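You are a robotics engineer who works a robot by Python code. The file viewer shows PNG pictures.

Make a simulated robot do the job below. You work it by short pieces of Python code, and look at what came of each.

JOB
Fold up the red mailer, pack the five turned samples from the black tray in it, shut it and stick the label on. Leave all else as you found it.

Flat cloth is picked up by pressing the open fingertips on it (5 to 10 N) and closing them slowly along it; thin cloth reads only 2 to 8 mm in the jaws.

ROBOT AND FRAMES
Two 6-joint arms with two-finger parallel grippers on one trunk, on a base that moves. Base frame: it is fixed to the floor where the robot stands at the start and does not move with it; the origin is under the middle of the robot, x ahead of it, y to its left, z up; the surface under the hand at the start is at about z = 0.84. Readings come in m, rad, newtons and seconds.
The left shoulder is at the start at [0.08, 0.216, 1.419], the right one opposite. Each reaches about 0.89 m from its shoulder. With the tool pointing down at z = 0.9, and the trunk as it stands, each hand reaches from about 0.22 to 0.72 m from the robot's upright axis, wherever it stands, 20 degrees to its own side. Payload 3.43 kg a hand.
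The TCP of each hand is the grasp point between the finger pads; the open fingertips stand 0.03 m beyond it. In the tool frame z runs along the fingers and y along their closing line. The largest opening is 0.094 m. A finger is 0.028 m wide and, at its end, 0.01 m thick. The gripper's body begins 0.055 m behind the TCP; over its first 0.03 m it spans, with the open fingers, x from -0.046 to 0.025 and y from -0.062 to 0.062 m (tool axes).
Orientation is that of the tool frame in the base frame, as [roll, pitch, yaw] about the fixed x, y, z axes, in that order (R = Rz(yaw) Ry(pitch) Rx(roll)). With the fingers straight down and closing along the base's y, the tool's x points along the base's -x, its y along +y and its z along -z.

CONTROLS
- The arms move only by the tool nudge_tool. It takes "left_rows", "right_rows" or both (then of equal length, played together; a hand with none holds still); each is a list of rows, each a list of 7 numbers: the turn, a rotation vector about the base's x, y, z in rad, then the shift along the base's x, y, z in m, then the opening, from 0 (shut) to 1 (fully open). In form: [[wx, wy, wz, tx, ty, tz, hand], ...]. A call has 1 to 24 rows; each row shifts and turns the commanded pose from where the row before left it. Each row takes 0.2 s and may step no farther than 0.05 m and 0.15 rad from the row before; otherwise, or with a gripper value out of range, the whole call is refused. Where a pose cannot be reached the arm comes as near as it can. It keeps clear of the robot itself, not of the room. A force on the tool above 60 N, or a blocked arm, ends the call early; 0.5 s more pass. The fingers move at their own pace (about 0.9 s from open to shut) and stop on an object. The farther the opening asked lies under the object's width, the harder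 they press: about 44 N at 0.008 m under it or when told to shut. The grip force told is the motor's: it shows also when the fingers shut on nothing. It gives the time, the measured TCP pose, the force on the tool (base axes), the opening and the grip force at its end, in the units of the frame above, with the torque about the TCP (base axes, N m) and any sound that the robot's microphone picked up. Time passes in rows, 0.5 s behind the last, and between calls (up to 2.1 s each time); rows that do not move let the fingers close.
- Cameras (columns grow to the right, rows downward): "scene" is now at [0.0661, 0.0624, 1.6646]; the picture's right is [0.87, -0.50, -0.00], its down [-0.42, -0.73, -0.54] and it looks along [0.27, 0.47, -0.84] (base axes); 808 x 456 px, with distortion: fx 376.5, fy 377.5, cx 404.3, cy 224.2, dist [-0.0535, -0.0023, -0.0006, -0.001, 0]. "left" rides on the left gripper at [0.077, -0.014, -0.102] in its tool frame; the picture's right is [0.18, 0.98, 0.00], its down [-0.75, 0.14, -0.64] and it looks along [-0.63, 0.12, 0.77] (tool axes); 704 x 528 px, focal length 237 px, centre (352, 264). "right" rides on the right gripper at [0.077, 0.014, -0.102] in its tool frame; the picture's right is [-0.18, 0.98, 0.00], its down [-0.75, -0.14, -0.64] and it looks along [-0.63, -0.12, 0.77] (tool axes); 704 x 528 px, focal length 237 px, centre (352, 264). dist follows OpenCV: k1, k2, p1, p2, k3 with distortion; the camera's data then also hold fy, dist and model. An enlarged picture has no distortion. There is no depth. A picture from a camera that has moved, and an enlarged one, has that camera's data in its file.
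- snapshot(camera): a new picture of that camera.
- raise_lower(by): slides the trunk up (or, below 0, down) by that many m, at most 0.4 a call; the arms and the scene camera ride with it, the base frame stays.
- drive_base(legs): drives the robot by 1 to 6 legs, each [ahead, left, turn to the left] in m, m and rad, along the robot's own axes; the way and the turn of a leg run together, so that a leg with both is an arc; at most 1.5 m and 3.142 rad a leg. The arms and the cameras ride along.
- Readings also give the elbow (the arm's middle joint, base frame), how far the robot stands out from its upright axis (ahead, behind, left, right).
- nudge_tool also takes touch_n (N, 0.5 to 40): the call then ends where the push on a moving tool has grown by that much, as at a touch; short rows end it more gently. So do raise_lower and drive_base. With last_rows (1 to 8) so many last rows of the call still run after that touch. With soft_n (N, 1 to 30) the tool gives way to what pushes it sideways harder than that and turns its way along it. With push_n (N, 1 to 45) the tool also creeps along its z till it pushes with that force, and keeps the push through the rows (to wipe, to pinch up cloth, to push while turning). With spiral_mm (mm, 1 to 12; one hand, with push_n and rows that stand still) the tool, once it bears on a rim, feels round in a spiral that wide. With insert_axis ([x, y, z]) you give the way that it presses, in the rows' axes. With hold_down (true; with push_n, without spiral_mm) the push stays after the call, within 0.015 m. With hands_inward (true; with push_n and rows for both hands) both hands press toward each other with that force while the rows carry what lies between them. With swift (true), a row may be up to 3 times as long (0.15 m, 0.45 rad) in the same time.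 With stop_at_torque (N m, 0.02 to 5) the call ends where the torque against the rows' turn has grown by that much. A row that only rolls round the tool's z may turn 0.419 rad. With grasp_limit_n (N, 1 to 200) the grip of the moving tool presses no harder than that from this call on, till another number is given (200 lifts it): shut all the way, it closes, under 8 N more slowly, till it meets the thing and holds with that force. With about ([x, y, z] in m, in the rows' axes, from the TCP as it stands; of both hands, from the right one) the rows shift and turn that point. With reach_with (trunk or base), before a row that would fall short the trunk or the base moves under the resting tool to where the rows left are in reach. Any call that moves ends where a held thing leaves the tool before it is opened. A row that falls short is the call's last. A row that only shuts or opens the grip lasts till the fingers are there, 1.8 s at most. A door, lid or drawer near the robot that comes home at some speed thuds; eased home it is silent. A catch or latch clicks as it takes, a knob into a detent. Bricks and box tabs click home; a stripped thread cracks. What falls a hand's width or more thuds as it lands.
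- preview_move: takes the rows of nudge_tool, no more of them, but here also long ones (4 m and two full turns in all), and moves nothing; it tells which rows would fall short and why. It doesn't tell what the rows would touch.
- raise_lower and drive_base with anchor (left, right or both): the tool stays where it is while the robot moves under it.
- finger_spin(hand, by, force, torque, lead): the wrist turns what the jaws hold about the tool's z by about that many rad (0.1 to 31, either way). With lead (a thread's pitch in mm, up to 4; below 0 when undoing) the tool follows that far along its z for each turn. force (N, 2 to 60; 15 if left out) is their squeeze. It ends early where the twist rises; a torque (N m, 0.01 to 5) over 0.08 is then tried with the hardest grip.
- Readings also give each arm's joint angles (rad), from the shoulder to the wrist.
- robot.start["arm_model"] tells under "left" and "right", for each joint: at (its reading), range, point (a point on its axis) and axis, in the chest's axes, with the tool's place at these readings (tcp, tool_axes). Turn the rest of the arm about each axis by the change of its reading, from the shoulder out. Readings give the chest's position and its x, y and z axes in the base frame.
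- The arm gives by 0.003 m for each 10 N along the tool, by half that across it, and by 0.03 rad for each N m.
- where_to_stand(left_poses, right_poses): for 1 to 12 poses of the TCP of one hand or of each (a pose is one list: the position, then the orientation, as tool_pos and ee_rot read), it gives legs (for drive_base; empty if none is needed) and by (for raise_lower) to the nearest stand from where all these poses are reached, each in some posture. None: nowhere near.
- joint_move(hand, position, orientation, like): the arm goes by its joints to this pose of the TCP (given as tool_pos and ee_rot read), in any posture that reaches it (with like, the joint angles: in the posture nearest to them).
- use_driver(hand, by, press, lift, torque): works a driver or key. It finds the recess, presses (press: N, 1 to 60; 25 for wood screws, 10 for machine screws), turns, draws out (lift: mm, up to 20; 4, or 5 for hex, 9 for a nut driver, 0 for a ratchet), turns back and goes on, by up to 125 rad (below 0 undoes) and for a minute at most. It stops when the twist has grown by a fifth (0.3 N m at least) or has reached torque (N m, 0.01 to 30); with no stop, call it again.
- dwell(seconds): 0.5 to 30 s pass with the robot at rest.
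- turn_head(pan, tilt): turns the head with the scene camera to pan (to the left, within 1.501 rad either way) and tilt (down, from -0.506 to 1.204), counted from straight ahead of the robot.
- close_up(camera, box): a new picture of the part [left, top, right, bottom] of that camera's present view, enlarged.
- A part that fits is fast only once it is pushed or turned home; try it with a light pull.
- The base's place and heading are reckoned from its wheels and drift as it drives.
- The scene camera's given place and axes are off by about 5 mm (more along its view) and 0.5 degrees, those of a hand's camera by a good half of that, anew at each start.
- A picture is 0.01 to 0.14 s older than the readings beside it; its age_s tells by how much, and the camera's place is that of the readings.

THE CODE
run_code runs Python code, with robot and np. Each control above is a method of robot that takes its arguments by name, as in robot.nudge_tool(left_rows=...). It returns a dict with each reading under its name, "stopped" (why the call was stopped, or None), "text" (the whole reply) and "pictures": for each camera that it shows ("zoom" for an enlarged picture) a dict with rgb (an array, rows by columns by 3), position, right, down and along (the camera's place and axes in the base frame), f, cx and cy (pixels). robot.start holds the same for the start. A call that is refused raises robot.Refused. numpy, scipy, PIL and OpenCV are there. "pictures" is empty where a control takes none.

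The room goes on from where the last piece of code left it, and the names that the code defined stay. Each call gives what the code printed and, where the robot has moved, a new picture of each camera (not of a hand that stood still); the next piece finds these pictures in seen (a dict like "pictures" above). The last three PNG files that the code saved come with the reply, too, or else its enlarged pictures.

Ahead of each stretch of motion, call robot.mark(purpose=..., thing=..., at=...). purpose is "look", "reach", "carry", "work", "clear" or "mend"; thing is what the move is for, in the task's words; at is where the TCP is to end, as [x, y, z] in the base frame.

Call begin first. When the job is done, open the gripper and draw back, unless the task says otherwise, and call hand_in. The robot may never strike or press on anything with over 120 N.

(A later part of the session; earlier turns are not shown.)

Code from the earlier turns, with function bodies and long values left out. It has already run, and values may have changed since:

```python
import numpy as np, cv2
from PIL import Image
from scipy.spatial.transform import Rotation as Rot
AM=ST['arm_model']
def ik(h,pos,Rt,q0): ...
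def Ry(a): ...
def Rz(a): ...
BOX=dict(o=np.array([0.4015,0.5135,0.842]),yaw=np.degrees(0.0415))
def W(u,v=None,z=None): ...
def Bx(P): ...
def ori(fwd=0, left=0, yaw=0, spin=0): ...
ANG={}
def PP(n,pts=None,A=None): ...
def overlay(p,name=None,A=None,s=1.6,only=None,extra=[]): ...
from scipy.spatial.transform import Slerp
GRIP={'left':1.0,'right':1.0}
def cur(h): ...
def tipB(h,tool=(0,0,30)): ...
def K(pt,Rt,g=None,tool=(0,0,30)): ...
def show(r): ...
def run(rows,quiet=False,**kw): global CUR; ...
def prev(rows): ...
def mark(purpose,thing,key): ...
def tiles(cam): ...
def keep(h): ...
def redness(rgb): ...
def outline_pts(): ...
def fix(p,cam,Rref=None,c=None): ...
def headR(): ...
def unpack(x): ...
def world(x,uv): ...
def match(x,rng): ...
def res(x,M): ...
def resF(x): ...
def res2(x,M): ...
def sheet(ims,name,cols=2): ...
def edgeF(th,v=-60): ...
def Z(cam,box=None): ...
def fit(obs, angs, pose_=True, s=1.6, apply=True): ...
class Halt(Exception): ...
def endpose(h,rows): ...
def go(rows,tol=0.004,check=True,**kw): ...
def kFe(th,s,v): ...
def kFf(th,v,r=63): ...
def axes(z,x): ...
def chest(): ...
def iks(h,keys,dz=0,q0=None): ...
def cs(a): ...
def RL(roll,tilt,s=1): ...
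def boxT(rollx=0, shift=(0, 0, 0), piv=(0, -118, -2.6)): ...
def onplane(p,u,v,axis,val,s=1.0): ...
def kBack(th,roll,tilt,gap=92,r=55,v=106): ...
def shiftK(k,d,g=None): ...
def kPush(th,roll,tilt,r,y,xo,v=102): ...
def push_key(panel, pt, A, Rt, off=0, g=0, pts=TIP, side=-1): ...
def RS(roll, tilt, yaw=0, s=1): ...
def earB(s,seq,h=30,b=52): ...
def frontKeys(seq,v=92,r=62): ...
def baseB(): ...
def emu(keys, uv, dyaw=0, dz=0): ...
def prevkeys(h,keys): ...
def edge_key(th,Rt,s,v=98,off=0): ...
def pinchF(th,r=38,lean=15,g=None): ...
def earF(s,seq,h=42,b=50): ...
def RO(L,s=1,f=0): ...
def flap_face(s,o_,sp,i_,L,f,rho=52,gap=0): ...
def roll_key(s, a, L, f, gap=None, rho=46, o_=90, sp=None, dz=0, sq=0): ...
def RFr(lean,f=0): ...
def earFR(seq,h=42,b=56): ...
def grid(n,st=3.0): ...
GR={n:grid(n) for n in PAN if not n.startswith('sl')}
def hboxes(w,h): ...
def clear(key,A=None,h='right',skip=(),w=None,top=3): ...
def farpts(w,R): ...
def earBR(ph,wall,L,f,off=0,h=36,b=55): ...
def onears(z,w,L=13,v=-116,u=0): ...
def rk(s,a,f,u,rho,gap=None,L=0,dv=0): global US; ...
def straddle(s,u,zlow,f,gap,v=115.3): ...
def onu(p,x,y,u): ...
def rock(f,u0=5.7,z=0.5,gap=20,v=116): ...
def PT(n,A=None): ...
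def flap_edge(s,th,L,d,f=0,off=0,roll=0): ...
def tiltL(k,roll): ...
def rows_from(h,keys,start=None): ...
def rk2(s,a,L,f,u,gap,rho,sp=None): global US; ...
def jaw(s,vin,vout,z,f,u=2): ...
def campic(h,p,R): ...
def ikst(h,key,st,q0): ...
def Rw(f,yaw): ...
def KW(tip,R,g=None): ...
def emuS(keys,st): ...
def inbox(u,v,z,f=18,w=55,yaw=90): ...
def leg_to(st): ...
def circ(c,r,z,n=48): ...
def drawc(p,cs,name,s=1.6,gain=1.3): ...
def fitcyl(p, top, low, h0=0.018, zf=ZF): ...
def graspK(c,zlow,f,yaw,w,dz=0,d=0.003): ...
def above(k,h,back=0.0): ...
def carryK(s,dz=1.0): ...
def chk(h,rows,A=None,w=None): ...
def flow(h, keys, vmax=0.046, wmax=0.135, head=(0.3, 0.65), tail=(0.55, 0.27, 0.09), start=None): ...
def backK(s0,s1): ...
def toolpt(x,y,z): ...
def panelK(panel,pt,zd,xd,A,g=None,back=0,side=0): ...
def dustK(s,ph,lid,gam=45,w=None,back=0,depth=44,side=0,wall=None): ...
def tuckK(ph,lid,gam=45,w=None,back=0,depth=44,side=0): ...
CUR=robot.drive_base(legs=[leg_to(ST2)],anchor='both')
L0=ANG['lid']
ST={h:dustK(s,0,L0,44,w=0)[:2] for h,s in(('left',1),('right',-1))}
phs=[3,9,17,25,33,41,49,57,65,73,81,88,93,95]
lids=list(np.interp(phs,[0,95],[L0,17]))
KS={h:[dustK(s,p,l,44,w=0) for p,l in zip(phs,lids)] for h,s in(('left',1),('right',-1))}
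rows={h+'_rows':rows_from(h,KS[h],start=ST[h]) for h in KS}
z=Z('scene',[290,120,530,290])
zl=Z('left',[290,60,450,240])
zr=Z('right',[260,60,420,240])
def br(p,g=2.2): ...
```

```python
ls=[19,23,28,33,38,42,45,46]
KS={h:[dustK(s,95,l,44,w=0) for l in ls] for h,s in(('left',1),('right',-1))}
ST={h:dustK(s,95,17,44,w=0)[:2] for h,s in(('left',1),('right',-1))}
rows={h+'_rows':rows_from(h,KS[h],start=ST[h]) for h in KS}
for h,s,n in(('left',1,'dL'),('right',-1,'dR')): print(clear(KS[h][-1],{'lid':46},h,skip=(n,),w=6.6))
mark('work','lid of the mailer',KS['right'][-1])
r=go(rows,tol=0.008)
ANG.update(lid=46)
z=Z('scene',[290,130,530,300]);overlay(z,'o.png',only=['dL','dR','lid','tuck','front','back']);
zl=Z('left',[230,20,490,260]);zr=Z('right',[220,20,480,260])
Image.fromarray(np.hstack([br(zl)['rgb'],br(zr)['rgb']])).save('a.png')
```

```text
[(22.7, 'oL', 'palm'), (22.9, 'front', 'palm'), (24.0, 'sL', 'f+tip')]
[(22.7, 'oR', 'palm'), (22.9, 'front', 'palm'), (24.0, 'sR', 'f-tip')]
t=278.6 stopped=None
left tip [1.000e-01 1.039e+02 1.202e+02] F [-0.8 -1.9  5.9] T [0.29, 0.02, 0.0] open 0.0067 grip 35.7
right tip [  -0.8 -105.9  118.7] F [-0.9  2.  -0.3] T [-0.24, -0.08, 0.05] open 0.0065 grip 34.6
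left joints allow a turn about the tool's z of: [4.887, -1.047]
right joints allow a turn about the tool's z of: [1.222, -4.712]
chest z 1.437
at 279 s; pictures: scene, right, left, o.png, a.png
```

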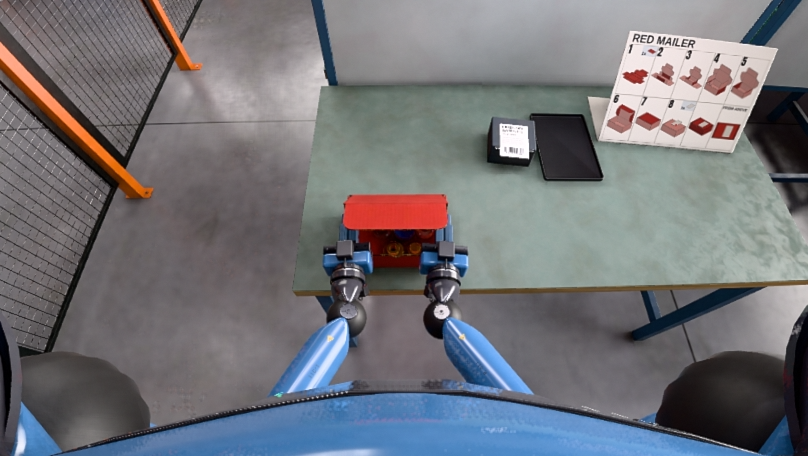

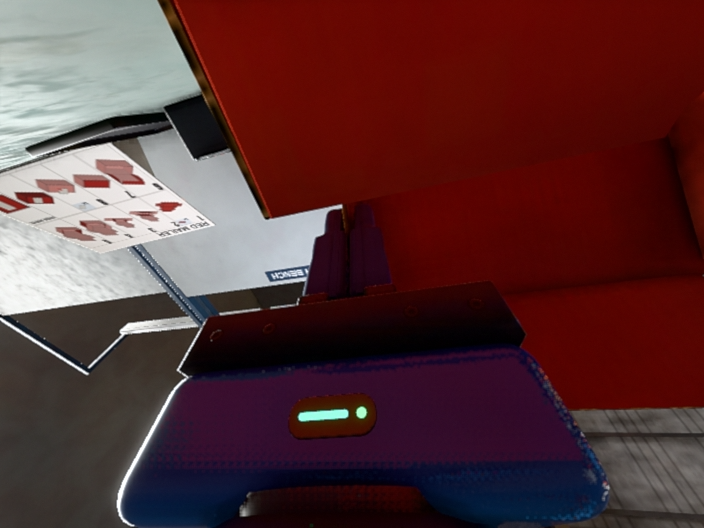

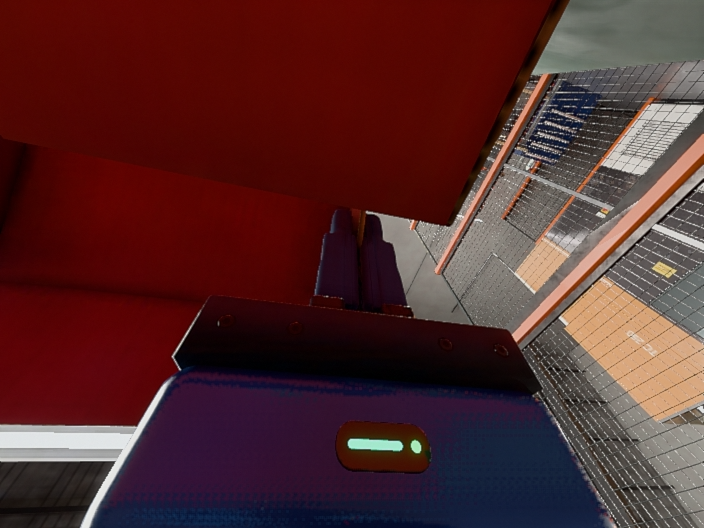

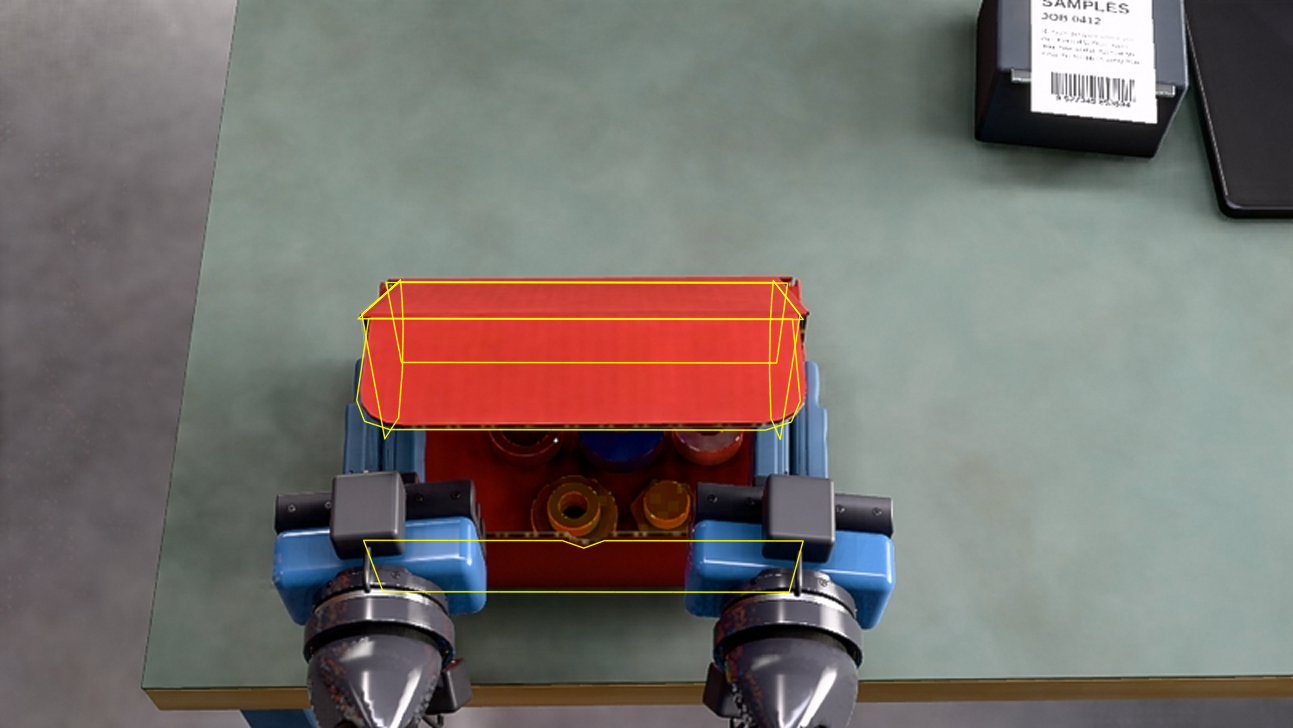

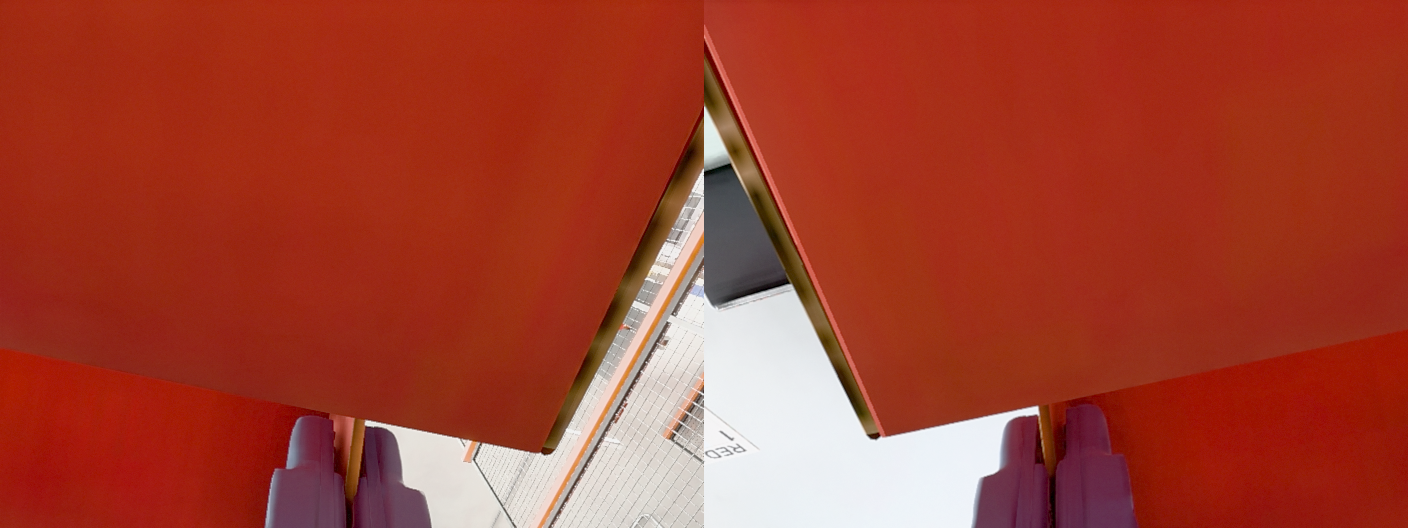

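```python
print(CUR['left_joint angles'],CUR['right_joint angles'])
Image.fromarray(cv2.resize(z['rgb'],None,fx=1.6,fy=1.6,interpolation=cv2.INTER_CUBIC)).save('a.png')
print(np.round(PP('tuck')).tolist()); print(np.round(PP('dR')).tolist())
k0=dustK(-1,95,46,44,w=20)
print(np.round(Rz(BOX['yaw']).T@k0[1],2))
kb=dustK(-1,95,46,44,w=20,back=52)
Rt=ori(60,0,0,90)
print(np.round(Rz(BOX['yaw']).T@Rt,2))
sl=Slerp([0,1],Rot.from_matrix([k0[1],Rt]))
keys=[kb,K((-62,-140,128),sl(0.1).as_matrix(),0.1),K((-66,-165,170),sl(0.35).as_matrix(),0),K((-66,-140,232),sl(0.7).as_matrix(),0),K((-66,-70,238),sl(0.95).as_matrix(),0),K((-62,-35,222),Rt,0)]
iks('right',keys)
for k in keys: print(clear(k))
rows=flow('right',keys);print(len(rows),chk('right',rows));prev({'right_rows':rows})
```

```text
[-0.48, -0.295, 0.0, 1.677, -1.721, -0.539, 1.854] [-0.599, -0.255, 0.0, 1.644, -1.655, -0.66, 1.798]
[[-13.0, -102.0, 188.0], [-66.0, -102.0, 200.0], [-78.0, -97.0, 203.0], [-83.0, -85.0, 205.0], [-83.0, 85.0, 205.0], [-78.0, 97.0, 203.0], [-66.0, 102.0, 200.0], [-13.0, 102.0, 188.0]]
[[83.0, -107.0, 78.0], [75.0, -106.0, 73.0], [59.0, -105.0, 69.0], [28.0, -103.0, 71.0], [-9.0, -101.0, 82.0], [-43.0, -101.0, 121.0], [-8.0, -107.0, 184.0]]
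[[-0.09  0.07  0.99]
 [ 0.06  1.   -0.06]
 [-0.99  0.06 -0.09]]
[[-0.   -0.5   0.87]
 [-1.    0.   -0.  ]
 [-0.   -0.87 -0.5 ]]
   right [ -81. -100.  125.] [-0.75 -0.36  0.    1.74 -1.62 -0.81  1.8 ] 0.0
   right [ -92. -139.  132.] [-0.59 -0.46  0.    1.85 -1.62 -0.61  1.62] 0.0
   right [ -95. -166.  177.] [-0.37 -0.56  0.    2.11 -0.99 -0.38  0.54] 0.0
   right [ -94. -142.  243.] [-0.46 -0.48  0.    2.38 -0.51 -0.81 -0.53] 0.0
   right [-92. -70. 252.] [-0.75 -0.28  0.    2.34 -0.68 -1.22 -0.8 ] 0.0
   right [-88. -35. 237.] [-0.84 -0.2   0.    2.24 -0.74 -1.28 -0.8 ] 0.0
[(11.5, 'dR', 'f-tip'), (28.5, 'sR', 'f-tip'), (28.7, 'oR', 'f-tip')]
[(30.0, 'dR', 'f+tip'), (35.6, 'sR', 'f+tip'), (35.8, 'oR', 'f+tip')]
[(52.6, 'tuck', 'f+tip'), (63.8, 'dR', 'f+tip'), (67.7, 'lid', 'f+tip')]
[(35.6, 'tuck', 'f+tip'), (70.4, 'lid', 'f+tip'), (76.5, 'dR', 'f+tip')]
[(24.6, 'tuck', 'f+tip'), (69.9, 'lid', 'f+tip'), (80.1, 'dR', 'f+tip')]
[(11.1, 'tuck', 'f+tip'), (58.6, 'lid', 'f+tip'), (87.0, 'dR', 'f+tip')]
17 [(0, -1.9, 'dR', 'f+'), (1, 6.0, 'dR', 'f+tip'), (15, 12.9, 'tuck', 'f+tip'), (16, 11.1, 'tuck', 'f+tip')]
17 rows: every row is in reach
at 279 s; pictures: scene, a.png
```

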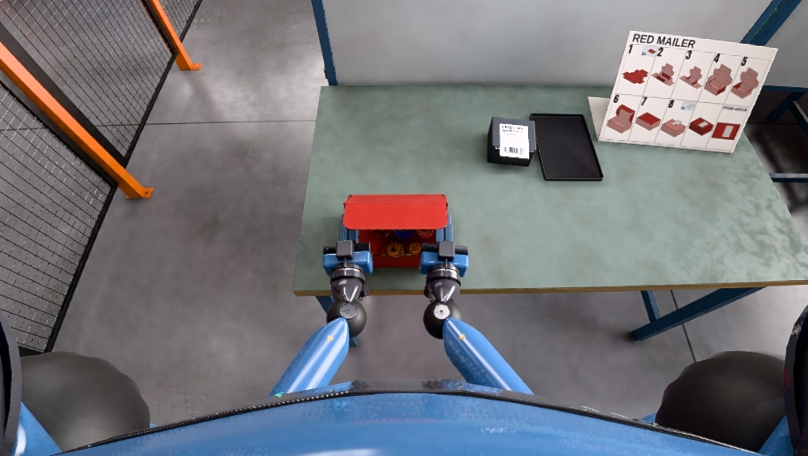

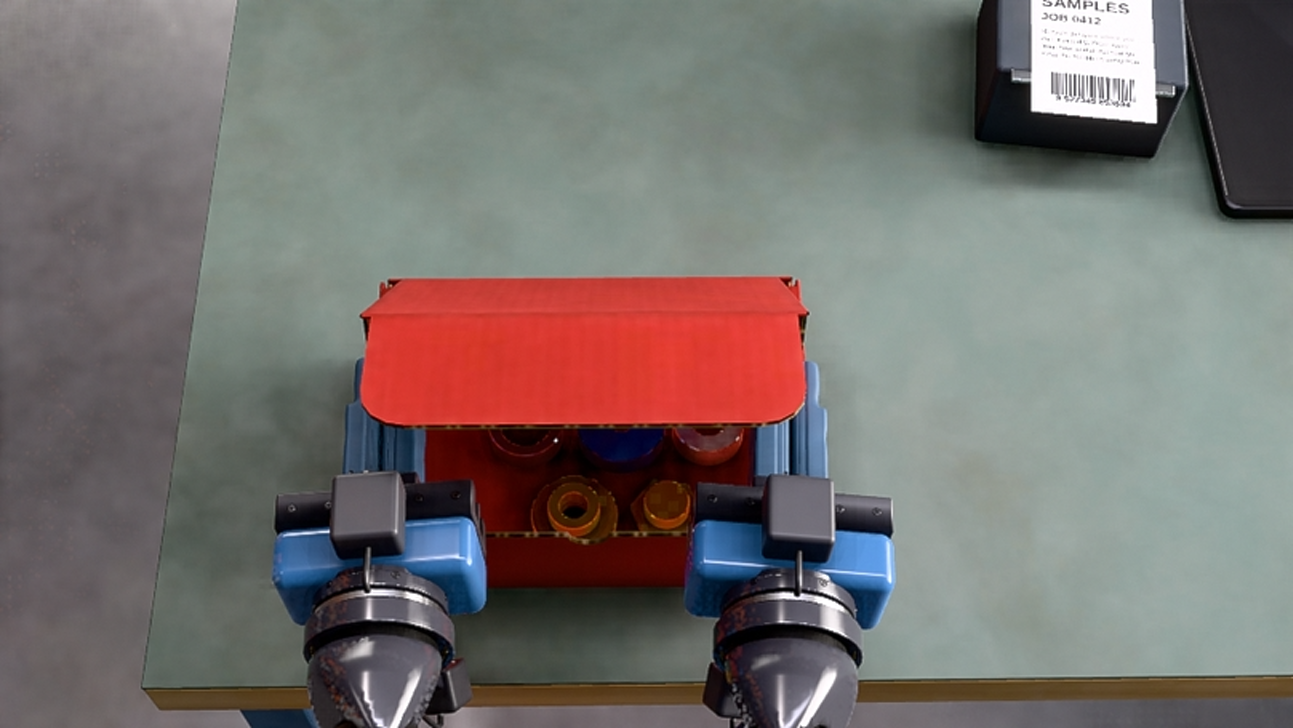

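```python
BOX['o']=W(2.5,0,0)
c,C=chest()
q0=np.array(CUR['left_joint angles'])
def ikh(h,k,q):
    return ik(h,C.T@(k[0]-c),C.T@k[1],q)
pL,RL=cur('left')
res=[]
for fw in (-10,-20,-30):
  for lf in (0,-25,-45,-60):
    for sp in (0,-30,-60,-90,-120,180,150,120,90,60,30):
      for v0 in (10,40):
        R_=ori(fw,lf,0,sp)
        k=push_key('back',(77+28,v0),{},R_,off=1)
        cl=clear(k,{'lid':46},'left',skip=('back','base'),top=1)[0]
        cb=clear(k,{'lid':46},'left',skip=[n for n in GR if n!='back'],top=1)[0]
        if cl[0]<7 or cb[0]<-1: continue
        q=q0.copy();sl=Slerp([0,1],Rot.from_matrix([RL,R_]))
        for a in np.linspace(0.1,1,6): q,e=ikh('left',(pL+(k[0]-pL)*a+np.array([0,0.1,0.08])*np.sin(np.pi*a),sl(a).as_matrix()),q)
        res.append((round(np.degrees(Rot.from_matrix(R_@RL.T).magnitude())),fw,lf,sp,v0,cl,round(e,3),np.round(q,2).tolist()))
for x in sorted(res):
    if x[6]<0.01: print(x)
```

```text
at 279 s; pictures: none, as the robot has not moved
```

```python
for fw,lf,sp in((-10,-45,0),(-10,-60,0),(-10,-45,180),(-30,0,-90),(-10,0,180),(-10,-45,-30),(-10,-45,30),(0,-45,0),(0,-60,0)):
    R_=ori(fw,lf,0,sp);k=push_key('back',(77+28,20),{},R_,off=1)
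    q,e=ikh('left',k,np.array([0.1,0.4,0,1.4,0,-1.7,0]))
    print(fw,lf,sp,np.round(Bx(k[0]+k[1][:,2]*0.03)),clear(k,{'lid':46},'left'),np.round(q,2),round(e,3))
print(np.array(AM['left']['range']))
print(hboxes(0,'left'))
```

```text
-10 -45 0 [96. 20. 25.] [(-14.0, 'dL', 'cam'), (-13.7, 'lid', 'cam'), (-3.8, 'back', 'body')] [-0.03  0.86  0.    0.22  0.79 -1.31 -0.33] 0.086
-10 -60 0 [96. 20. 25.] [(-3.8, 'lid', 'body'), (-3.6, 'back', 'body'), (-2.6, 'dL', 'body')] [ 0.03  0.8   0.    0.22  1.   -1.35 -0.48] 0.186
-10 -45 180 [96. 20. 25.] [(-10.1, 'lid', 'motor'), (-6.2, 'dL', 'motor'), (-3.8, 'back', 'body')] [-0.03  0.86  0.    0.22  0.79 -1.31  2.81] 0.087
-30 0 -90 [89. 20. 26.] [(0.8, 'back', 'f-tip'), (14.9, 'lid', 'f-'), (24.1, 'table', 'f+tip')] [-0.27  0.97  0.    0.22  0.13 -1.49 -1.32] 0.289
-10 0 180 [96. 20. 25.] [(1.0, 'back', 'f+tip'), (5.1, 'lid', 'f+'), (25.3, 'table', 'f+tip')] [-0.21  1.03  0.    0.03  0.24 -1.19  3.  ] 0.337
-10 -45 -30 [98. 20. 25.] [(-2.6, 'dL', 'cam'), (-2.5, 'lid', 'cam'), (0.8, 'back', 'f-tip')] [-0.03  0.86  0.    0.22  0.79 -1.31 -0.85] 0.091
-10 -45 30 [98. 20. 25.] [(-7.6, 'lid', 'palm'), (-7.3, 'back', 'palm'), (-7.0, 'dL', 'body')] [-0.03  0.86  0.    0.22  0.79 -1.31  0.2 ] 0.091
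0 -45 0 [96. 20. 25.] [(-22.7, 'dL', 'cam'), (-22.4, 'lid', 'cam'), (-12.7, 'oL', 'body')] [-0.02  0.67  0.    0.57  0.82 -1.32 -0.23] 0.0
0 -60 0 [96. 20. 25.] [(-14.9, 'oL', 'body'), (-14.0, 'back', 'body'), (-13.2, 'eBL', 'body')] [ 0.04  0.77  0.    0.22  1.1  -1.27 -0.53] 0.072
[[-1.8675   1.8675 ]
 [-1.15192  2.16421]
 [ 0.       0.     ]
 [ 0.03491  2.56563]
 [-2.86234  2.86234]
 [-2.00713  2.00713]
 [-3.00197  3.00197]]
{'f+tip': (array([-14.,   0.,   3.]), array([14. ,  8.5, 30. ])), 'f+': (array([-14.,  -2., -55.]), array([14. , 13.5,  3. ])), 'f-tip': (array([-14. ,  -8.5,   3. ]), array([14.,  0., 30.])), 'f-': (array([-14. , -13.5, -55. ]), array([14.,  2.,  3.])), 'palm': (array([-25., -44., -68.]), array([ 25.,  44., -55.])), 'motor': (array([ -46.,  -22., -100.]), array([  0.,  22., -55.])), 'body': (array([ -32.,  -46., -125.]), array([ 32.,  46., -65.])), 'cam': (array([  25.,  -38., -128.]), array([100.,  10., -85.])), 'wrist': (array([ -42.,  -42., -245.]), array([  42.,   42., -125.]))}
at 279 s; pictures: none, as the robot has not moved
```

```python
def ikd(h,k,q,dz=0): return ik(h,C.T@(k[0]-c-[0,0,dz]),C.T@k[1],q)
res=[]
for fw in (0,-6,-12,-20):
  for lf in (0,-15,-30,-45):
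    for sp in (0,-30,-60,-90,-120,-150,150,120,90,60,30):
      for v0 in (30,70,100):
        R_=ori(fw,lf,0,sp)
        k=push_key('back',(77+40,v0),{},R_,off=1)
        cl=clear(k,{'lid':46},'left',skip=('back','base','eBL','oL','iL','sL'),top=1)[0]
        if cl[0]<8: continue
        cb=clear(k,{'lid':46},'left',skip=[n for n in GR if n not in('back','eBL','oL','iL','sL')],top=1)[0]
        if cb[0]<-0.5: continue
        for dz in (0,-0.04,-0.08,-0.12,-0.16):
            q,e=ikd('left',k,np.array([0,0.6,0,0.8,0,-1.4,np.radians(sp)]),dz)
            if e<0.002 and q[3]>0.45: break
        else: continue
        res.append((-dz,round(np.degrees(Rot.from_matrix(R_@RL.T).magnitude())),fw,lf,sp,v0,cl,np.round(q,2).tolist()))
for x in sorted(res)[:60]: print(x)
```

```text
(0, 106, 0, -45, 30, 100, (9.0, 'lid', 'f-'), [0.12, 0.67, 0.0, 0.59, 0.79, -1.44, 0.22])
(0, 134, 0, -45, -150, 100, (9.0, 'lid', 'f+'), [0.12, 0.68, 0.0, 0.59, 0.79, -1.44, -2.92])
(0.04, 95, -6, -45, -30, 100, (14.2, 'lid', 'f-'), [0.12, 0.73, 0.0, 0.61, 0.76, -1.6, -0.76])
(0.04, 97, -6, -45, -60, 100, (10.0, 'lid', 'f-'), [0.12, 0.72, 0.0, 0.65, 0.76, -1.61, -1.28])
(0.04, 100, -12, -30, -30, 100, (8.0, 'lid', 'f-'), [0.03, 0.8, 0.0, 0.6, 0.51, -1.64, -0.63])
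(0.04, 100, -6, -45, 0, 100, (8.4, 'lid', 'f-'), [0.12, 0.72, 0.0, 0.63, 0.76, -1.6, -0.23])
(0.04, 105, -12, -30, -60, 100, (9.0, 'lid', 'f-'), [0.03, 0.78, 0.0, 0.63, 0.51, -1.66, -1.15])
(0.04, 108, -12, -30, 30, 100, (10.8, 'lid', 'f+'), [0.03, 0.8, 0.0, 0.6, 0.51, -1.64, 0.41])
(0.04, 110, -6, -45, 30, 100, (12.0, 'lid', 'f-'), [0.12, 0.73, 0.0, 0.61, 0.76, -1.6, 0.28])
(0.04, 137, -6, -45, -150, 100, (12.0, 'lid', 'f+'), [0.12, 0.73, 0.0, 0.61, 0.76, -1.59, -2.86])
(0.04, 148, -12, -30, -150, 100, (10.8, 'lid', 'f+'), [0.03, 0.8, 0.0, 0.6, 0.51, -1.64, -2.73])
(0.04, 155, -12, -30, 120, 100, (9.0, 'lid', 'f+'), [0.03, 0.78, 0.0, 0.63, 0.51, -1.66, 1.99])
(0.04, 163, -6, -45, 120, 100, (10.0, 'lid', 'f+'), [0.12, 0.72, 0.0, 0.65, 0.76, -1.61, 1.87])
(0.04, 174, -12, -30, 150, 100, (8.0, 'lid', 'f+'), [0.03, 0.8, 0.0, 0.6, 0.51, -1.64, 2.51])
(0.04, 176, -6, -45, 150, 100, (14.2, 'lid', 'f+'), [0.12, 0.73, 0.0, 0.61, 0.76, -1.6, 2.38])
(0.08, 101, -12, -45, -30, 100, (15.7, 'lid', 'f-'), [0.11, 0.81, 0.0, 0.58, 0.74, -1.73, -0.73])
(0.08, 103, -12, -45, -60, 100, (12.7, 'lid', 'f-'), [0.11, 0.8, 0.0, 0.62, 0.74, -1.74, -1.24])
(0.08, 105, -20, 0, 0, 100, (9.7, 'lid', 'f+'), [-0.16, 0.96, 0.0, 0.47, 0.06, -1.78, 0.16])
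(0.08, 105, -12, -45, 0, 100, (9.7, 'lid', 'f-'), [0.11, 0.8, 0.0, 0.6, 0.74, -1.74, -0.19])
(0.08, 106, -20, -15, 0, 70, (9.1, 'lid', 'f-'), [-0.12, 0.95, 0.0, 0.48, 0.29, -1.75, 0.07])
(0.08, 106, -20, -15, 0, 100, (9.1, 'lid', 'f-'), [-0.07, 0.92, 0.0, 0.53, 0.28, -1.79, 0.04])
(0.08, 110, -20, -15, 30, 100, (9.8, 'lid', 'f+'), [-0.07, 0.94, 0.0, 0.5, 0.27, -1.77, 0.55])
(0.08, 115, -20, -15, -60, 100, (8.3, 'lid', 'f-'), [-0.07, 0.92, 0.0, 0.54, 0.28, -1.79, -1.01])
(0.08, 115, -12, -45, 30, 100, (14.6, 'lid', 'f-'), [0.11, 0.81, 0.0, 0.58, 0.74, -1.73, 0.32])
(0.08, 124, -12, -45, -120, 100, (14.3, 'lid', 'f-'), [0.11, 0.8, 0.0, 0.6, 0.74, -1.74, -2.29])
(0.08, 129, -12, -45, 60, 100, (14.3, 'lid', 'f+'), [0.11, 0.8, 0.0, 0.61, 0.74, -1.74, 0.85])
(0.08, 140, -12, -45, -150, 100, (14.6, 'lid', 'f+'), [0.11, 0.81, 0.0, 0.58, 0.74, -1.73, -2.82])
(0.08, 148, -20, -15, 120, 100, (8.3, 'lid', 'f+'), [-0.07, 0.92, 0.0, 0.54, 0.28, -1.79, 2.13])
(0.08, 159, -20, -15, -150, 100, (9.8, 'lid', 'f-'), [-0.07, 0.94, 0.0, 0.49, 0.27, -1.77, -2.59])
(0.08, 164, -12, -45, 120, 100, (12.7, 'lid', 'f+'), [0.11, 0.79, 0.0, 0.62, 0.74, -1.74, 1.91])
(0.08, 177, -12, -45, 150, 100, (15.7, 'lid', 'f+'), [0.11, 0.81, 0.0, 0.58, 0.74, -1.73, 2.42])
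(0.12, 105, -20, 0, 0, 30, (9.7, 'lid', 'f+'), [-0.27, 1.03, 0.0, 0.47, 0.09, -1.84, 0.27])
(0.12, 105, -20, 0, 0, 70, (9.7, 'lid', 'f+'), [-0.21, 0.95, 0.0, 0.63, 0.07, -1.92, 0.22])
(0.12, 106, -20, -15, 0, 30, (9.1, 'lid', 'f-'), [-0.18, 0.93, 0.0, 0.64, 0.32, -1.87, 0.18])
(0.12, 108, -20, -30, -30, 100, (10.3, 'lid', 'f-'), [0.02, 0.9, 0.0, 0.63, 0.51, -1.9, -0.56])
(0.12, 108, -20, -30, 0, 30, (9.3, 'lid', 'f-'), [-0.09, 0.91, 0.0, 0.62, 0.54, -1.84, 0.06])
(0.12, 108, -20, -30, 0, 70, (9.2, 'lid', 'f-'), [-0.03, 0.89, 0.0, 0.65, 0.53, -1.88, 0.01])
(0.12, 108, -20, -30, 0, 100, (9.2, 'lid', 'f-'), [0.02, 0.89, 0.0, 0.66, 0.51, -1.91, -0.03])
(0.12, 112, -20, -30, -60, 100, (12.7, 'lid', 'f-'), [0.02, 0.88, 0.0, 0.66, 0.51, -1.91, -1.08])
(0.12, 115, -20, -30, 30, 30, (9.6, 'lid', 'f+'), [-0.09, 0.92, 0.0, 0.6, 0.54, -1.82, 0.58])
(0.12, 115, -20, -30, 30, 70, (9.6, 'lid', 'f+'), [-0.03, 0.9, 0.0, 0.63, 0.53, -1.87, 0.53])
(0.12, 115, -20, -30, 30, 100, (14.3, 'lid', 'f+'), [0.02, 0.9, 0.0, 0.63, 0.51, -1.9, 0.49])
(0.12, 118, -20, -45, -90, 100, (8.3, 'lid', 'f-'), [0.09, 0.93, 0.0, 0.46, 0.72, -1.85, -1.77])
(0.12, 126, -20, -30, 60, 100, (8.7, 'lid', 'f+'), [0.02, 0.89, 0.0, 0.66, 0.51, -1.91, 1.02])
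(0.12, 136, -20, -30, -120, 100, (8.7, 'lid', 'f-'), [0.02, 0.89, 0.0, 0.65, 0.51, -1.91, -2.13])
(0.12, 148, -20, -45, 90, 100, (8.3, 'lid', 'f+'), [0.09, 0.93, 0.0, 0.47, 0.72, -1.85, 1.37])
(0.12, 151, -20, -30, -150, 30, (9.6, 'lid', 'f-'), [-0.09, 0.92, 0.0, 0.59, 0.54, -1.82, -2.56])
(0.12, 151, -20, -30, -150, 70, (9.6, 'lid', 'f-'), [-0.03, 0.9, 0.0, 0.63, 0.53, -1.87, -2.61])
(0.12, 151, -20, -30, -150, 100, (14.3, 'lid', 'f+'), [0.02, 0.9, 0.0, 0.63, 0.51, -1.9, -2.66])
(0.12, 156, -20, -30, 120, 100, (12.7, 'lid', 'f+'), [0.02, 0.88, 0.0, 0.66, 0.51, -1.91, 2.07])
(0.12, 174, -20, -30, 150, 100, (10.3, 'lid', 'f+'), [0.02, 0.9, 0.0, 0.63, 0.51, -1.9, 2.58])
(0.16, 109, -20, -45, -30, 30, (10.1, 'lid', 'f-'), [-0.02, 0.9, 0.0, 0.66, 0.79, -1.89, -0.52])
(0.16, 109, -20, -45, -30, 70, (10.1, 'lid', 'f-'), [0.04, 0.9, 0.0, 0.65, 0.77, -1.94, -0.57])
(0.16, 109, -20, -45, -30, 100, (17.4, 'lid', 'f-'), [0.09, 0.91, 0.0, 0.63, 0.75, -1.96, -0.62])
(0.16, 111, -20, -45, -60, 30, (11.1, 'lid', 'f-'), [-0.02, 0.88, 0.0, 0.69, 0.79, -1.9, -1.03])
(0.16, 111, -20, -45, -60, 70, (11.4, 'lid', 'f-'), [0.04, 0.88, 0.0, 0.68, 0.77, -1.95, -1.08])
(0.16, 111, -20, -45, -60, 100, (15.8, 'lid', 'f-'), [0.09, 0.89, 0.0, 0.66, 0.75, -1.97, -1.13])
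(0.16, 112, -20, -45, 0, 30, (10.4, 'lid', 'f-'), [-0.02, 0.89, 0.0, 0.68, 0.79, -1.9, 0.01])
(0.16, 112, -20, -45, 0, 70, (10.4, 'lid', 'f-'), [0.04, 0.89, 0.0, 0.67, 0.77, -1.94, -0.04])
(0.16, 112, -20, -45, 0, 100, (11.8, 'lid', 'f-'), [0.09, 0.9, 0.0, 0.65, 0.75, -1.97, -0.09])
at 279 s; pictures: none, as the robot has not moved
```

```python
CUR=robot.dwell(seconds=0.6);show(CUR)
def hingeM(hs=('left','right')):
    H=W(PP('lid',[(155.5,0,-1.3)])[0]);ax=Rz(BOX['yaw'])[:,1]
    return [round(float((np.array(CUR[h+'_ft_torque'])+np.cross(cur(h)[0]-H,CUR[h+'_force']))@ax),3) for h in hs]
print(hingeM())
a=Z('scene',[325,185,385,240]);b=Z('scene',[410,185,470,240])
Image.fromarray(np.hstack([br(a)['rgb'],br(b)['rgb']])).save('a.png')
zl=Z('left',[300,170,420,290]);zr=Z('right',[290,170,410,290])
Image.fromarray(np.hstack([overlay(br(zl),s=1.2,only=['dL','lid']),overlay(br(zr),s=1.2,only=['dR','lid'])])).save('b.png')
```

```text
t=279.2 stopped=None
left tip [ -2.4 103.8 120.2] F [-1.1 -1.7  5.7] T [0.29, 0.06, -0.01] open 0.0067 grip 34.9
right tip [  -3.2 -105.9  118.6] F [0.  2.3 0. ] T [-0.25, -0.12, 0.07] open 0.0065 grip 34.2
chest z 1.437
[0.656, -0.104]
at 279 s; pictures: scene, a.png, b.png
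```

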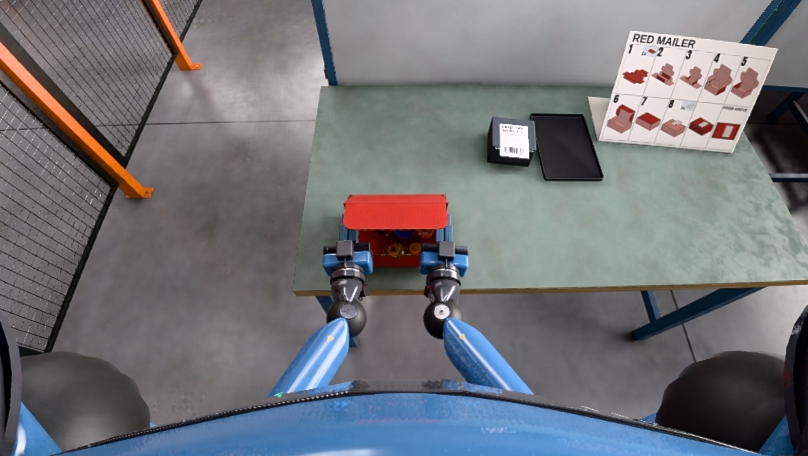

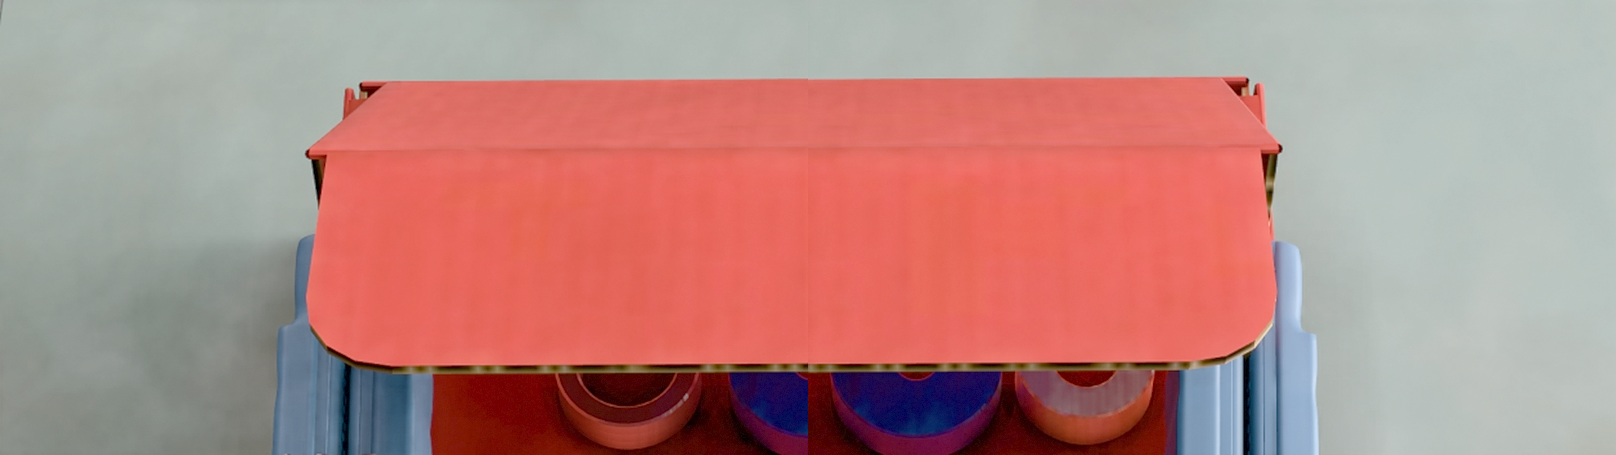

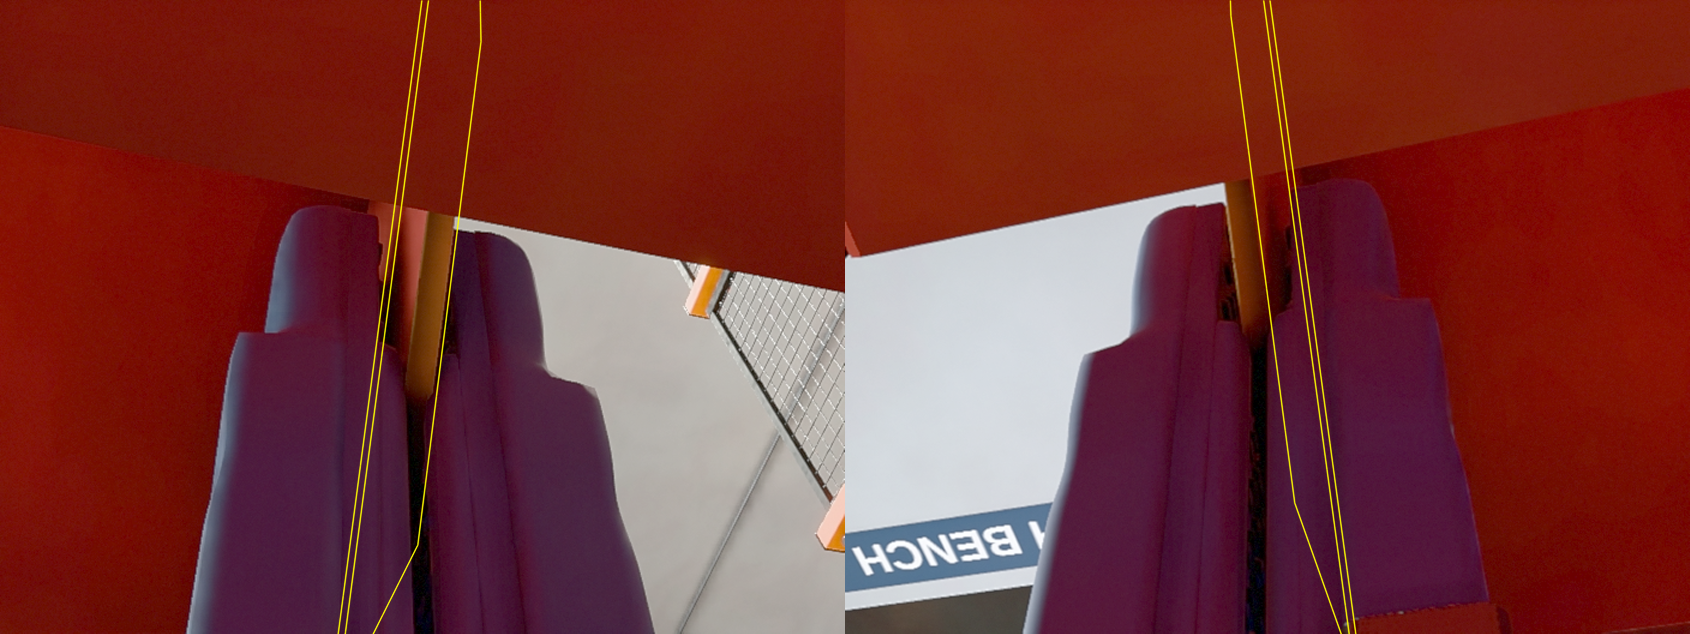

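```python
pR,RR=cur('right')
ko=(pR+Rz(BOX['yaw'])@[0,-0.002,0],RR,26/93.9)
kb=(ko[0]-RR[:,2]*0.054,RR,26/93.9)
sl=Slerp([0,1],Rot.from_matrix([RR,ori(45,0,0,90)]))
keys=[kb,K((-66,-140,128),sl(0.08).as_matrix(),0.25),K((-68,-162,165),sl(0.3).as_matrix(),0.2)]
GRIP['right']=26/93.9
rows=[[0,0,0,0,0,0,26/93.9]]+flow('right',keys,vmax=0.036)
print(len(rows),chk('right',rows,{'dR':91}))
mark('clear','right dust flap of the mailer',keys[-1])
r=go({'right_rows':rows})
print(hingeM())
zr=Z('right');Image.fromarray(overlay(br(zr),only=['dL','dR','lid','tuck','front','iL','sR'])).save('a.png')
```

```text
10 [(0, 6.3, 'dR', 'f-'), (1, 6.4, 'dR', 'f-'), (2, 8.9, 'dR', 'f-tip')]
t=282.7 stopped=None
left tip [ -1.9 103.6 119.1] F [-0.1 -1.4  3.4] T [0.29, -0.15, -0.02] open 0.0067 grip 35.2
right tip [ -69.4 -161.9  164.2] F [ 0.3 -0.4 -0.2] T [-0.01, -0.01, -0.02] open 0.0180 grip 0.0
right joints allow a turn about the tool's z of: [2.618, -3.316]
chest z 1.437
[0.224, -0.019]
at 283 s; pictures: scene, right, a.png
```

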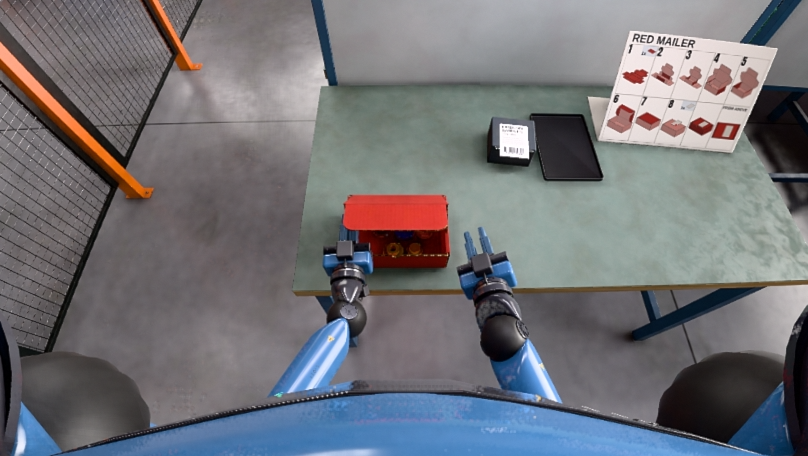

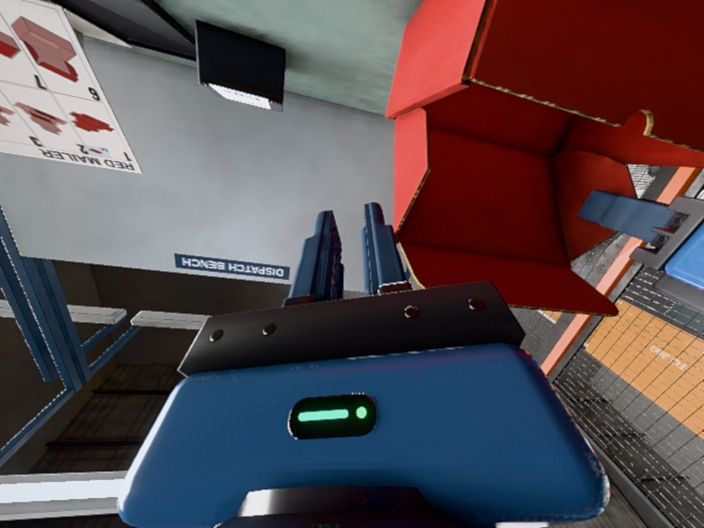

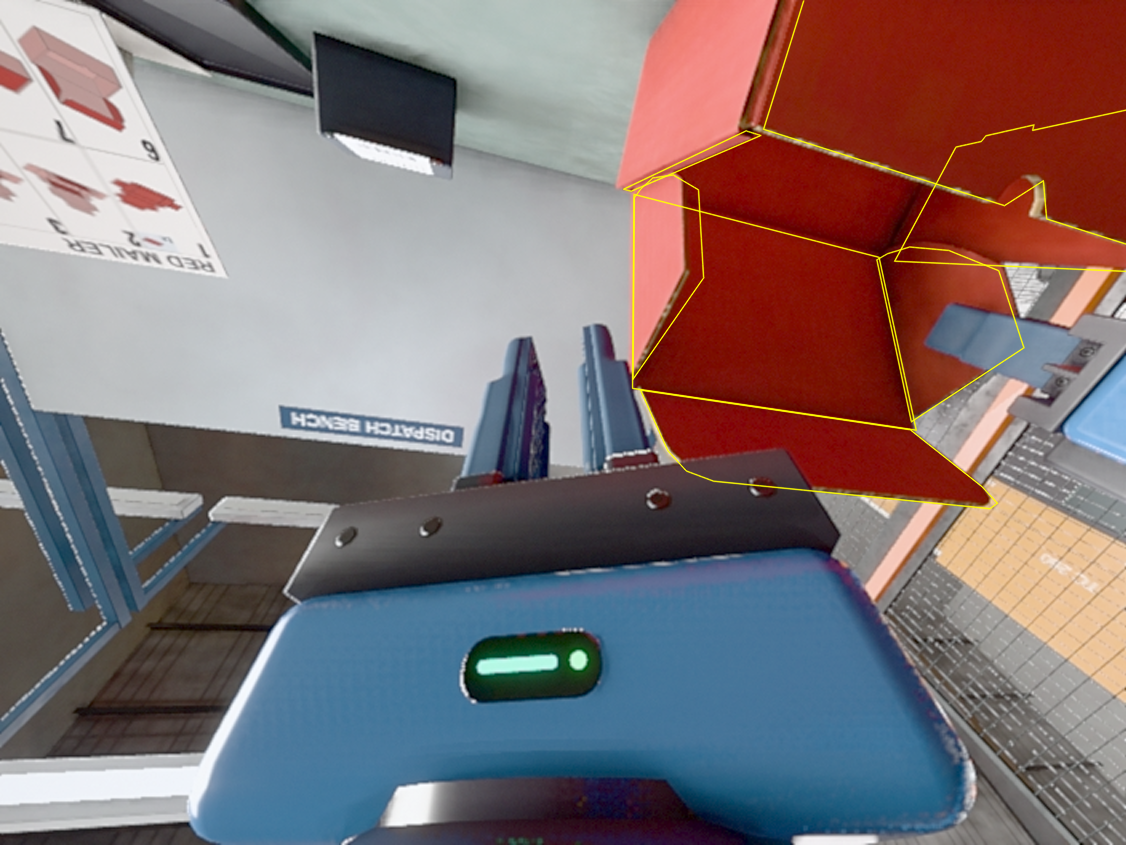

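```python
ANG['dR']=90
def tentK(ph,lid,s1=47,s2=44,v=-15,back=0,dw=0,wall=None,w=None):
    A=dict(ANG);A.update(tuck=ph,lid=lid);A.update({} if wall is None else {'back':wall})
    P1=PP('tuck',[(304+s1,v,-2.6)],A)[0];P2=PP('lid',[(304-s2,v,-2.6)],A)[0]
    d=P2-P1;ww=np.linalg.norm(d);d/=ww;zd=np.array([d[2],0,-d[0]])
    R_=axes(zd,(0,-1,0))
    return K((P1+P2)/2-zd*back,R_,((ww+dw) if w is None else w)/93.9,(0,0,29.5))
for ph,l in((36,46),(45,46),(55,46),(70,47),(90,50),(108,56),(108,64),(108,71)):
    k=tentK(ph,l);Rb=Rz(BOX['yaw']).T@k[1];A={'tuck':ph,'lid':l}
    q,e=ikd('right',k,np.array([-0.5,0.5,0,1.6,0,-1.8,-1.0]))
    print(ph,l,'f %.1f w %.1f'%(np.degrees(np.arctan2(Rb[0,2],-Rb[2,2])),k[2]*93.9),np.round(Bx(k[0]+k[1][:,2]*.03)),np.round(q,2),round(e,3),'edge',np.round(PP('tuck',[(376,0,-2.6)],{**ANG,**A})[0]),clear(k,A,skip=('lid','tuck'),top=1),clear(cur('left')+(0.07,),A,'left',skip=[n for n in GR if n!='tuck'],top=1))
print(np.round(PP('front',[(-154.5,50,0),(-154.5,50,-2.6)]),1))
```

```text
36 46 f -30.6 w 87.4 [-21. -15. 179.] [-0.38  1.07  0.    0.29  0.21 -2.01 -1.18] 0.219 edge [-83.   0. 207.] [(77.7, 'dR', 'f-tip')] [(30.1, 'tuck', 'motor')]
45 46 f -26.0 w 85.1 [-22. -15. 175.] [-0.39  1.    0.    0.43  0.19 -2.01 -1.16] 0.271 edge [-85.   0. 196.] [(77.7, 'dR', 'f-tip')] [(19.8, 'tuck', 'motor')]
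55 46 f -20.8 w 81.9 [-22. -15. 171.] [-0.4   0.62  0.    1.2   0.19 -2.01 -1.09] 0.287 edge [-85.   0. 183.] [(77.7, 'dR', 'f-tip')] [(7.3, 'tuck', 'motor')]
70 47 f -11.9 w 76.1 [-22. -15. 163.] [-0.43  0.47  0.    1.48  0.11 -2.01 -1.09] 0.197 edge [-82.   0. 162.] [(77.7, 'dR', 'f-tip')] [(-0.5, 'tuck', 'motor')]
90 50 f 1.6 w 66.2 [-22. -15. 151.] [-0.48  0.38  0.    1.67 -0.01 -2.01 -1.1 ] 0.021 edge [-72.   0. 133.] [(74.0, 'front', 'f+tip')] [(-7.6, 'tuck', 'f-')]
108 56 f 17.3 w 55.6 [-22. -15. 135.] [-0.55  0.22  0.    1.83 -0.16 -1.79 -1.07] 0.0 edge [-58.   0. 104.] [(52.4, 'front', 'f+tip')] [(-8.6, 'tuck', 'f-')]
108 64 f 25.3 w 55.6 [-29. -15. 120.] [-0.6   0.11  0.    1.88 -0.25 -1.62 -1.02] 0.0 edge [-61.   0.  84.] [(32.3, 'front', 'f+tip')] [(-8.4, 'tuck', 'f-')]
108 71 f 32.3 w 55.6 [-34. -15. 106.] [-0.65  0.03  0.    1.89 -0.33 -1.46 -0.96] 0.0 edge [-60.   0.  66.] [(17.7, 'front', 'f+tip')] [(-8.2, 'tuck', 'f-')]
[[-79.3  50.   76.2]
 [-81.9  50.   76.1]]
at 283 s; pictures: none, as the robot has not moved
```

```python
def frontK(ph,lid,f,w,s1=49,v=-10,off=0,back=0):
    A=dict(ANG);A.update(tuck=ph,lid=lid);T=PT('tuck',A);n=-T[:3,2]
    P1=PP('tuck',[(304+s1,v,-2.6)],A)[0];cf,sf=cs(f)
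    zd=np.array([sf,0,-cf]);d=np.array([cf,0,sf])
    lift=max(0,(d*8.0)@n)
    return K(P1+n*(lift+off)+d*w/2-zd*back,axes(zd,(0,-1,0)),w/93.9,(0,0,29.5))
def backgap(k,ph,lid):
    A=dict(ANG);A.update(tuck=ph,lid=lid);T=PT('lid',A);Rb=Rz(BOX['yaw']).T@k[1];zd=Rb[:,2];d=np.array([-zd[2],0,zd[0]])
    P=Bx(k[0])+zd*29.5+d*k[2]*93.9/2;Q=(P-T[:3,3])@T[:3,:3]
    return round(304-Q[0],1),round(-2.6-Q[2],1)
for v in(-10,20):
  for ph,l,bk in((36,46,25),(36,46,0),(48,46,0),(65,47,0),(80,50,0),(88,52,0)):
    for f in range(0,30,2):
        k=frontK(ph,l,f,62,v=v,back=bk);q,e=ikd('right',k,np.array([-0.5,0.4,0,1.6,0,-1.8,-1.0]))
        if e<1e-3 and q[5]>-1.97: break
    print(v,ph,l,bk,'fmin',f,np.round(q,2),'s2,gap',backgap(k,ph,l))
```

```text
-10 36 46 25 fmin 28 [-0.65  0.23  0.    2.14 -0.31 -1.95 -1.1 ] s2,gap (np.float64(-54.2), np.float64(41.2))
-10 36 46 0 fmin 22 [-0.6   0.27  0.    2.02 -0.23 -1.96 -1.1 ] s2,gap (np.float64(-23.2), np.float64(33.4))
-10 48 46 0 fmin 20 [-0.59  0.26  0.    1.99 -0.21 -1.96 -1.09] s2,gap (np.float64(-13.9), np.float64(23.1))
-10 65 47 0 fmin 16 [-0.57  0.27  0.    1.92 -0.16 -1.95 -1.08] s2,gap (np.float64(5.1), np.float64(10.7))
-10 80 50 0 fmin 10 [-0.54  0.3   0.    1.82 -0.1  -1.97 -1.08] s2,gap (np.float64(25.6), np.float64(1.6))
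-10 88 52 0 fmin 8 [-0.53  0.31  0.    1.77 -0.08 -1.96 -1.08] s2,gap (np.float64(35.8), np.float64(-1.9))
20 36 46 25 fmin 28 [-0.71  0.27  0.    2.08 -0.34 -1.95 -1.04] s2,gap (np.float64(-54.2), np.float64(41.2))
20 36 46 0 fmin 22 [-0.66  0.31  0.    1.96 -0.25 -1.95 -1.04] s2,gap (np.float64(-23.2), np.float64(33.4))
20 48 46 0 fmin 20 [-0.65  0.3   0.    1.93 -0.22 -1.95 -1.03] s2,gap (np.float64(-13.9), np.float64(23.1))
20 65 47 0 fmin 14 [-0.62  0.33  0.    1.84 -0.15 -1.96 -1.03] s2,gap (np.float64(7.0), np.float64(9.7))
20 80 50 0 fmin 10 [-0.6   0.34  0.    1.75 -0.11 -1.95 -1.02] s2,gap (np.float64(25.6), np.float64(1.6))
20 88 52 0 fmin 6 [-0.57  0.37  0.    1.68 -0.06 -1.96 -1.02] s2,gap (np.float64(37.5), np.float64(-3.3))
at 283 s; pictures: none, as the robot has not moved
```

```python
pR,RR=cur('right');W0=59.5
kh=frontK(36,46,31,W0,back=20);kc=frontK(36,46,26,W0,back=4);ke=frontK(48,46,23,W0)
sl=Slerp([0,1],Rot.from_matrix([RR,kh[1]]))
keys=[K((-60,-155,212),sl(0.4).as_matrix(),0.45),K((-52,-105,246),sl(0.8).as_matrix(),W0/93.9),K((-50,-45,245),sl(0.98).as_matrix(),W0/93.9),kh]
rows=flow('right',keys,vmax=0.04,tail=(0.7,0.45))
rows+=rows_from('right',[frontK(36,46,28,W0,back=10),frontK(36,46,26,W0,back=2),frontK(41,46,24.5,W0),frontK(46,46,23.4,W0),ke],start=kh[:2])
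print(len(rows),chk('right',rows));iks('right',keys+[kc,ke]);print([round(r_[6]*93.9,1) for r_ in rows]);prev({'right_rows':rows})
```

```text
18 [(12, 13.6, 'tuck', 'f+tip'), (13, 6.9, 'tuck', 'f+tip'), (14, 0.9, 'tuck', 'f+tip'), (15, -3.6, 'tuck', 'f+tip'), (16, -5.4, 'tuck', 'f+tip'), (17, -4.5, 'tuck', 'f+tip')]
   right [ -85. -160.  228.] [-0.22 -0.41  0.    2.39 -0.04 -0.99 -0.74] 0.0
   right [ -71. -108.  269.] [-0.42 -0.05  0.    2.41 -0.18 -1.7  -1.05] 0.0
   right [-66. -45. 271.] [-0.6   0.13  0.    2.26 -0.31 -1.9  -1.12] 0.0
   right [-59. -10. 265.] [-0.67  0.19  0.    2.15 -0.35 -1.89 -1.08] 0.0
   right [-47. -10. 250.] [-0.63  0.23  0.    2.07 -0.28 -1.92 -1.09] 0.0
   right [-46. -10. 234.] [-0.61  0.23  0.    2.02 -0.24 -1.91 -1.08] 0.0
[20.5, 24.2, 29.8, 35.5, 41.2, 45.6, 49.8, 53.9, 58.1, 59.5, 59.5, 59.5, 59.5, 59.5, 59.5, 59.5, 59.5, 59.5]
18 rows: every row is in reach
at 283 s; pictures: scene
```

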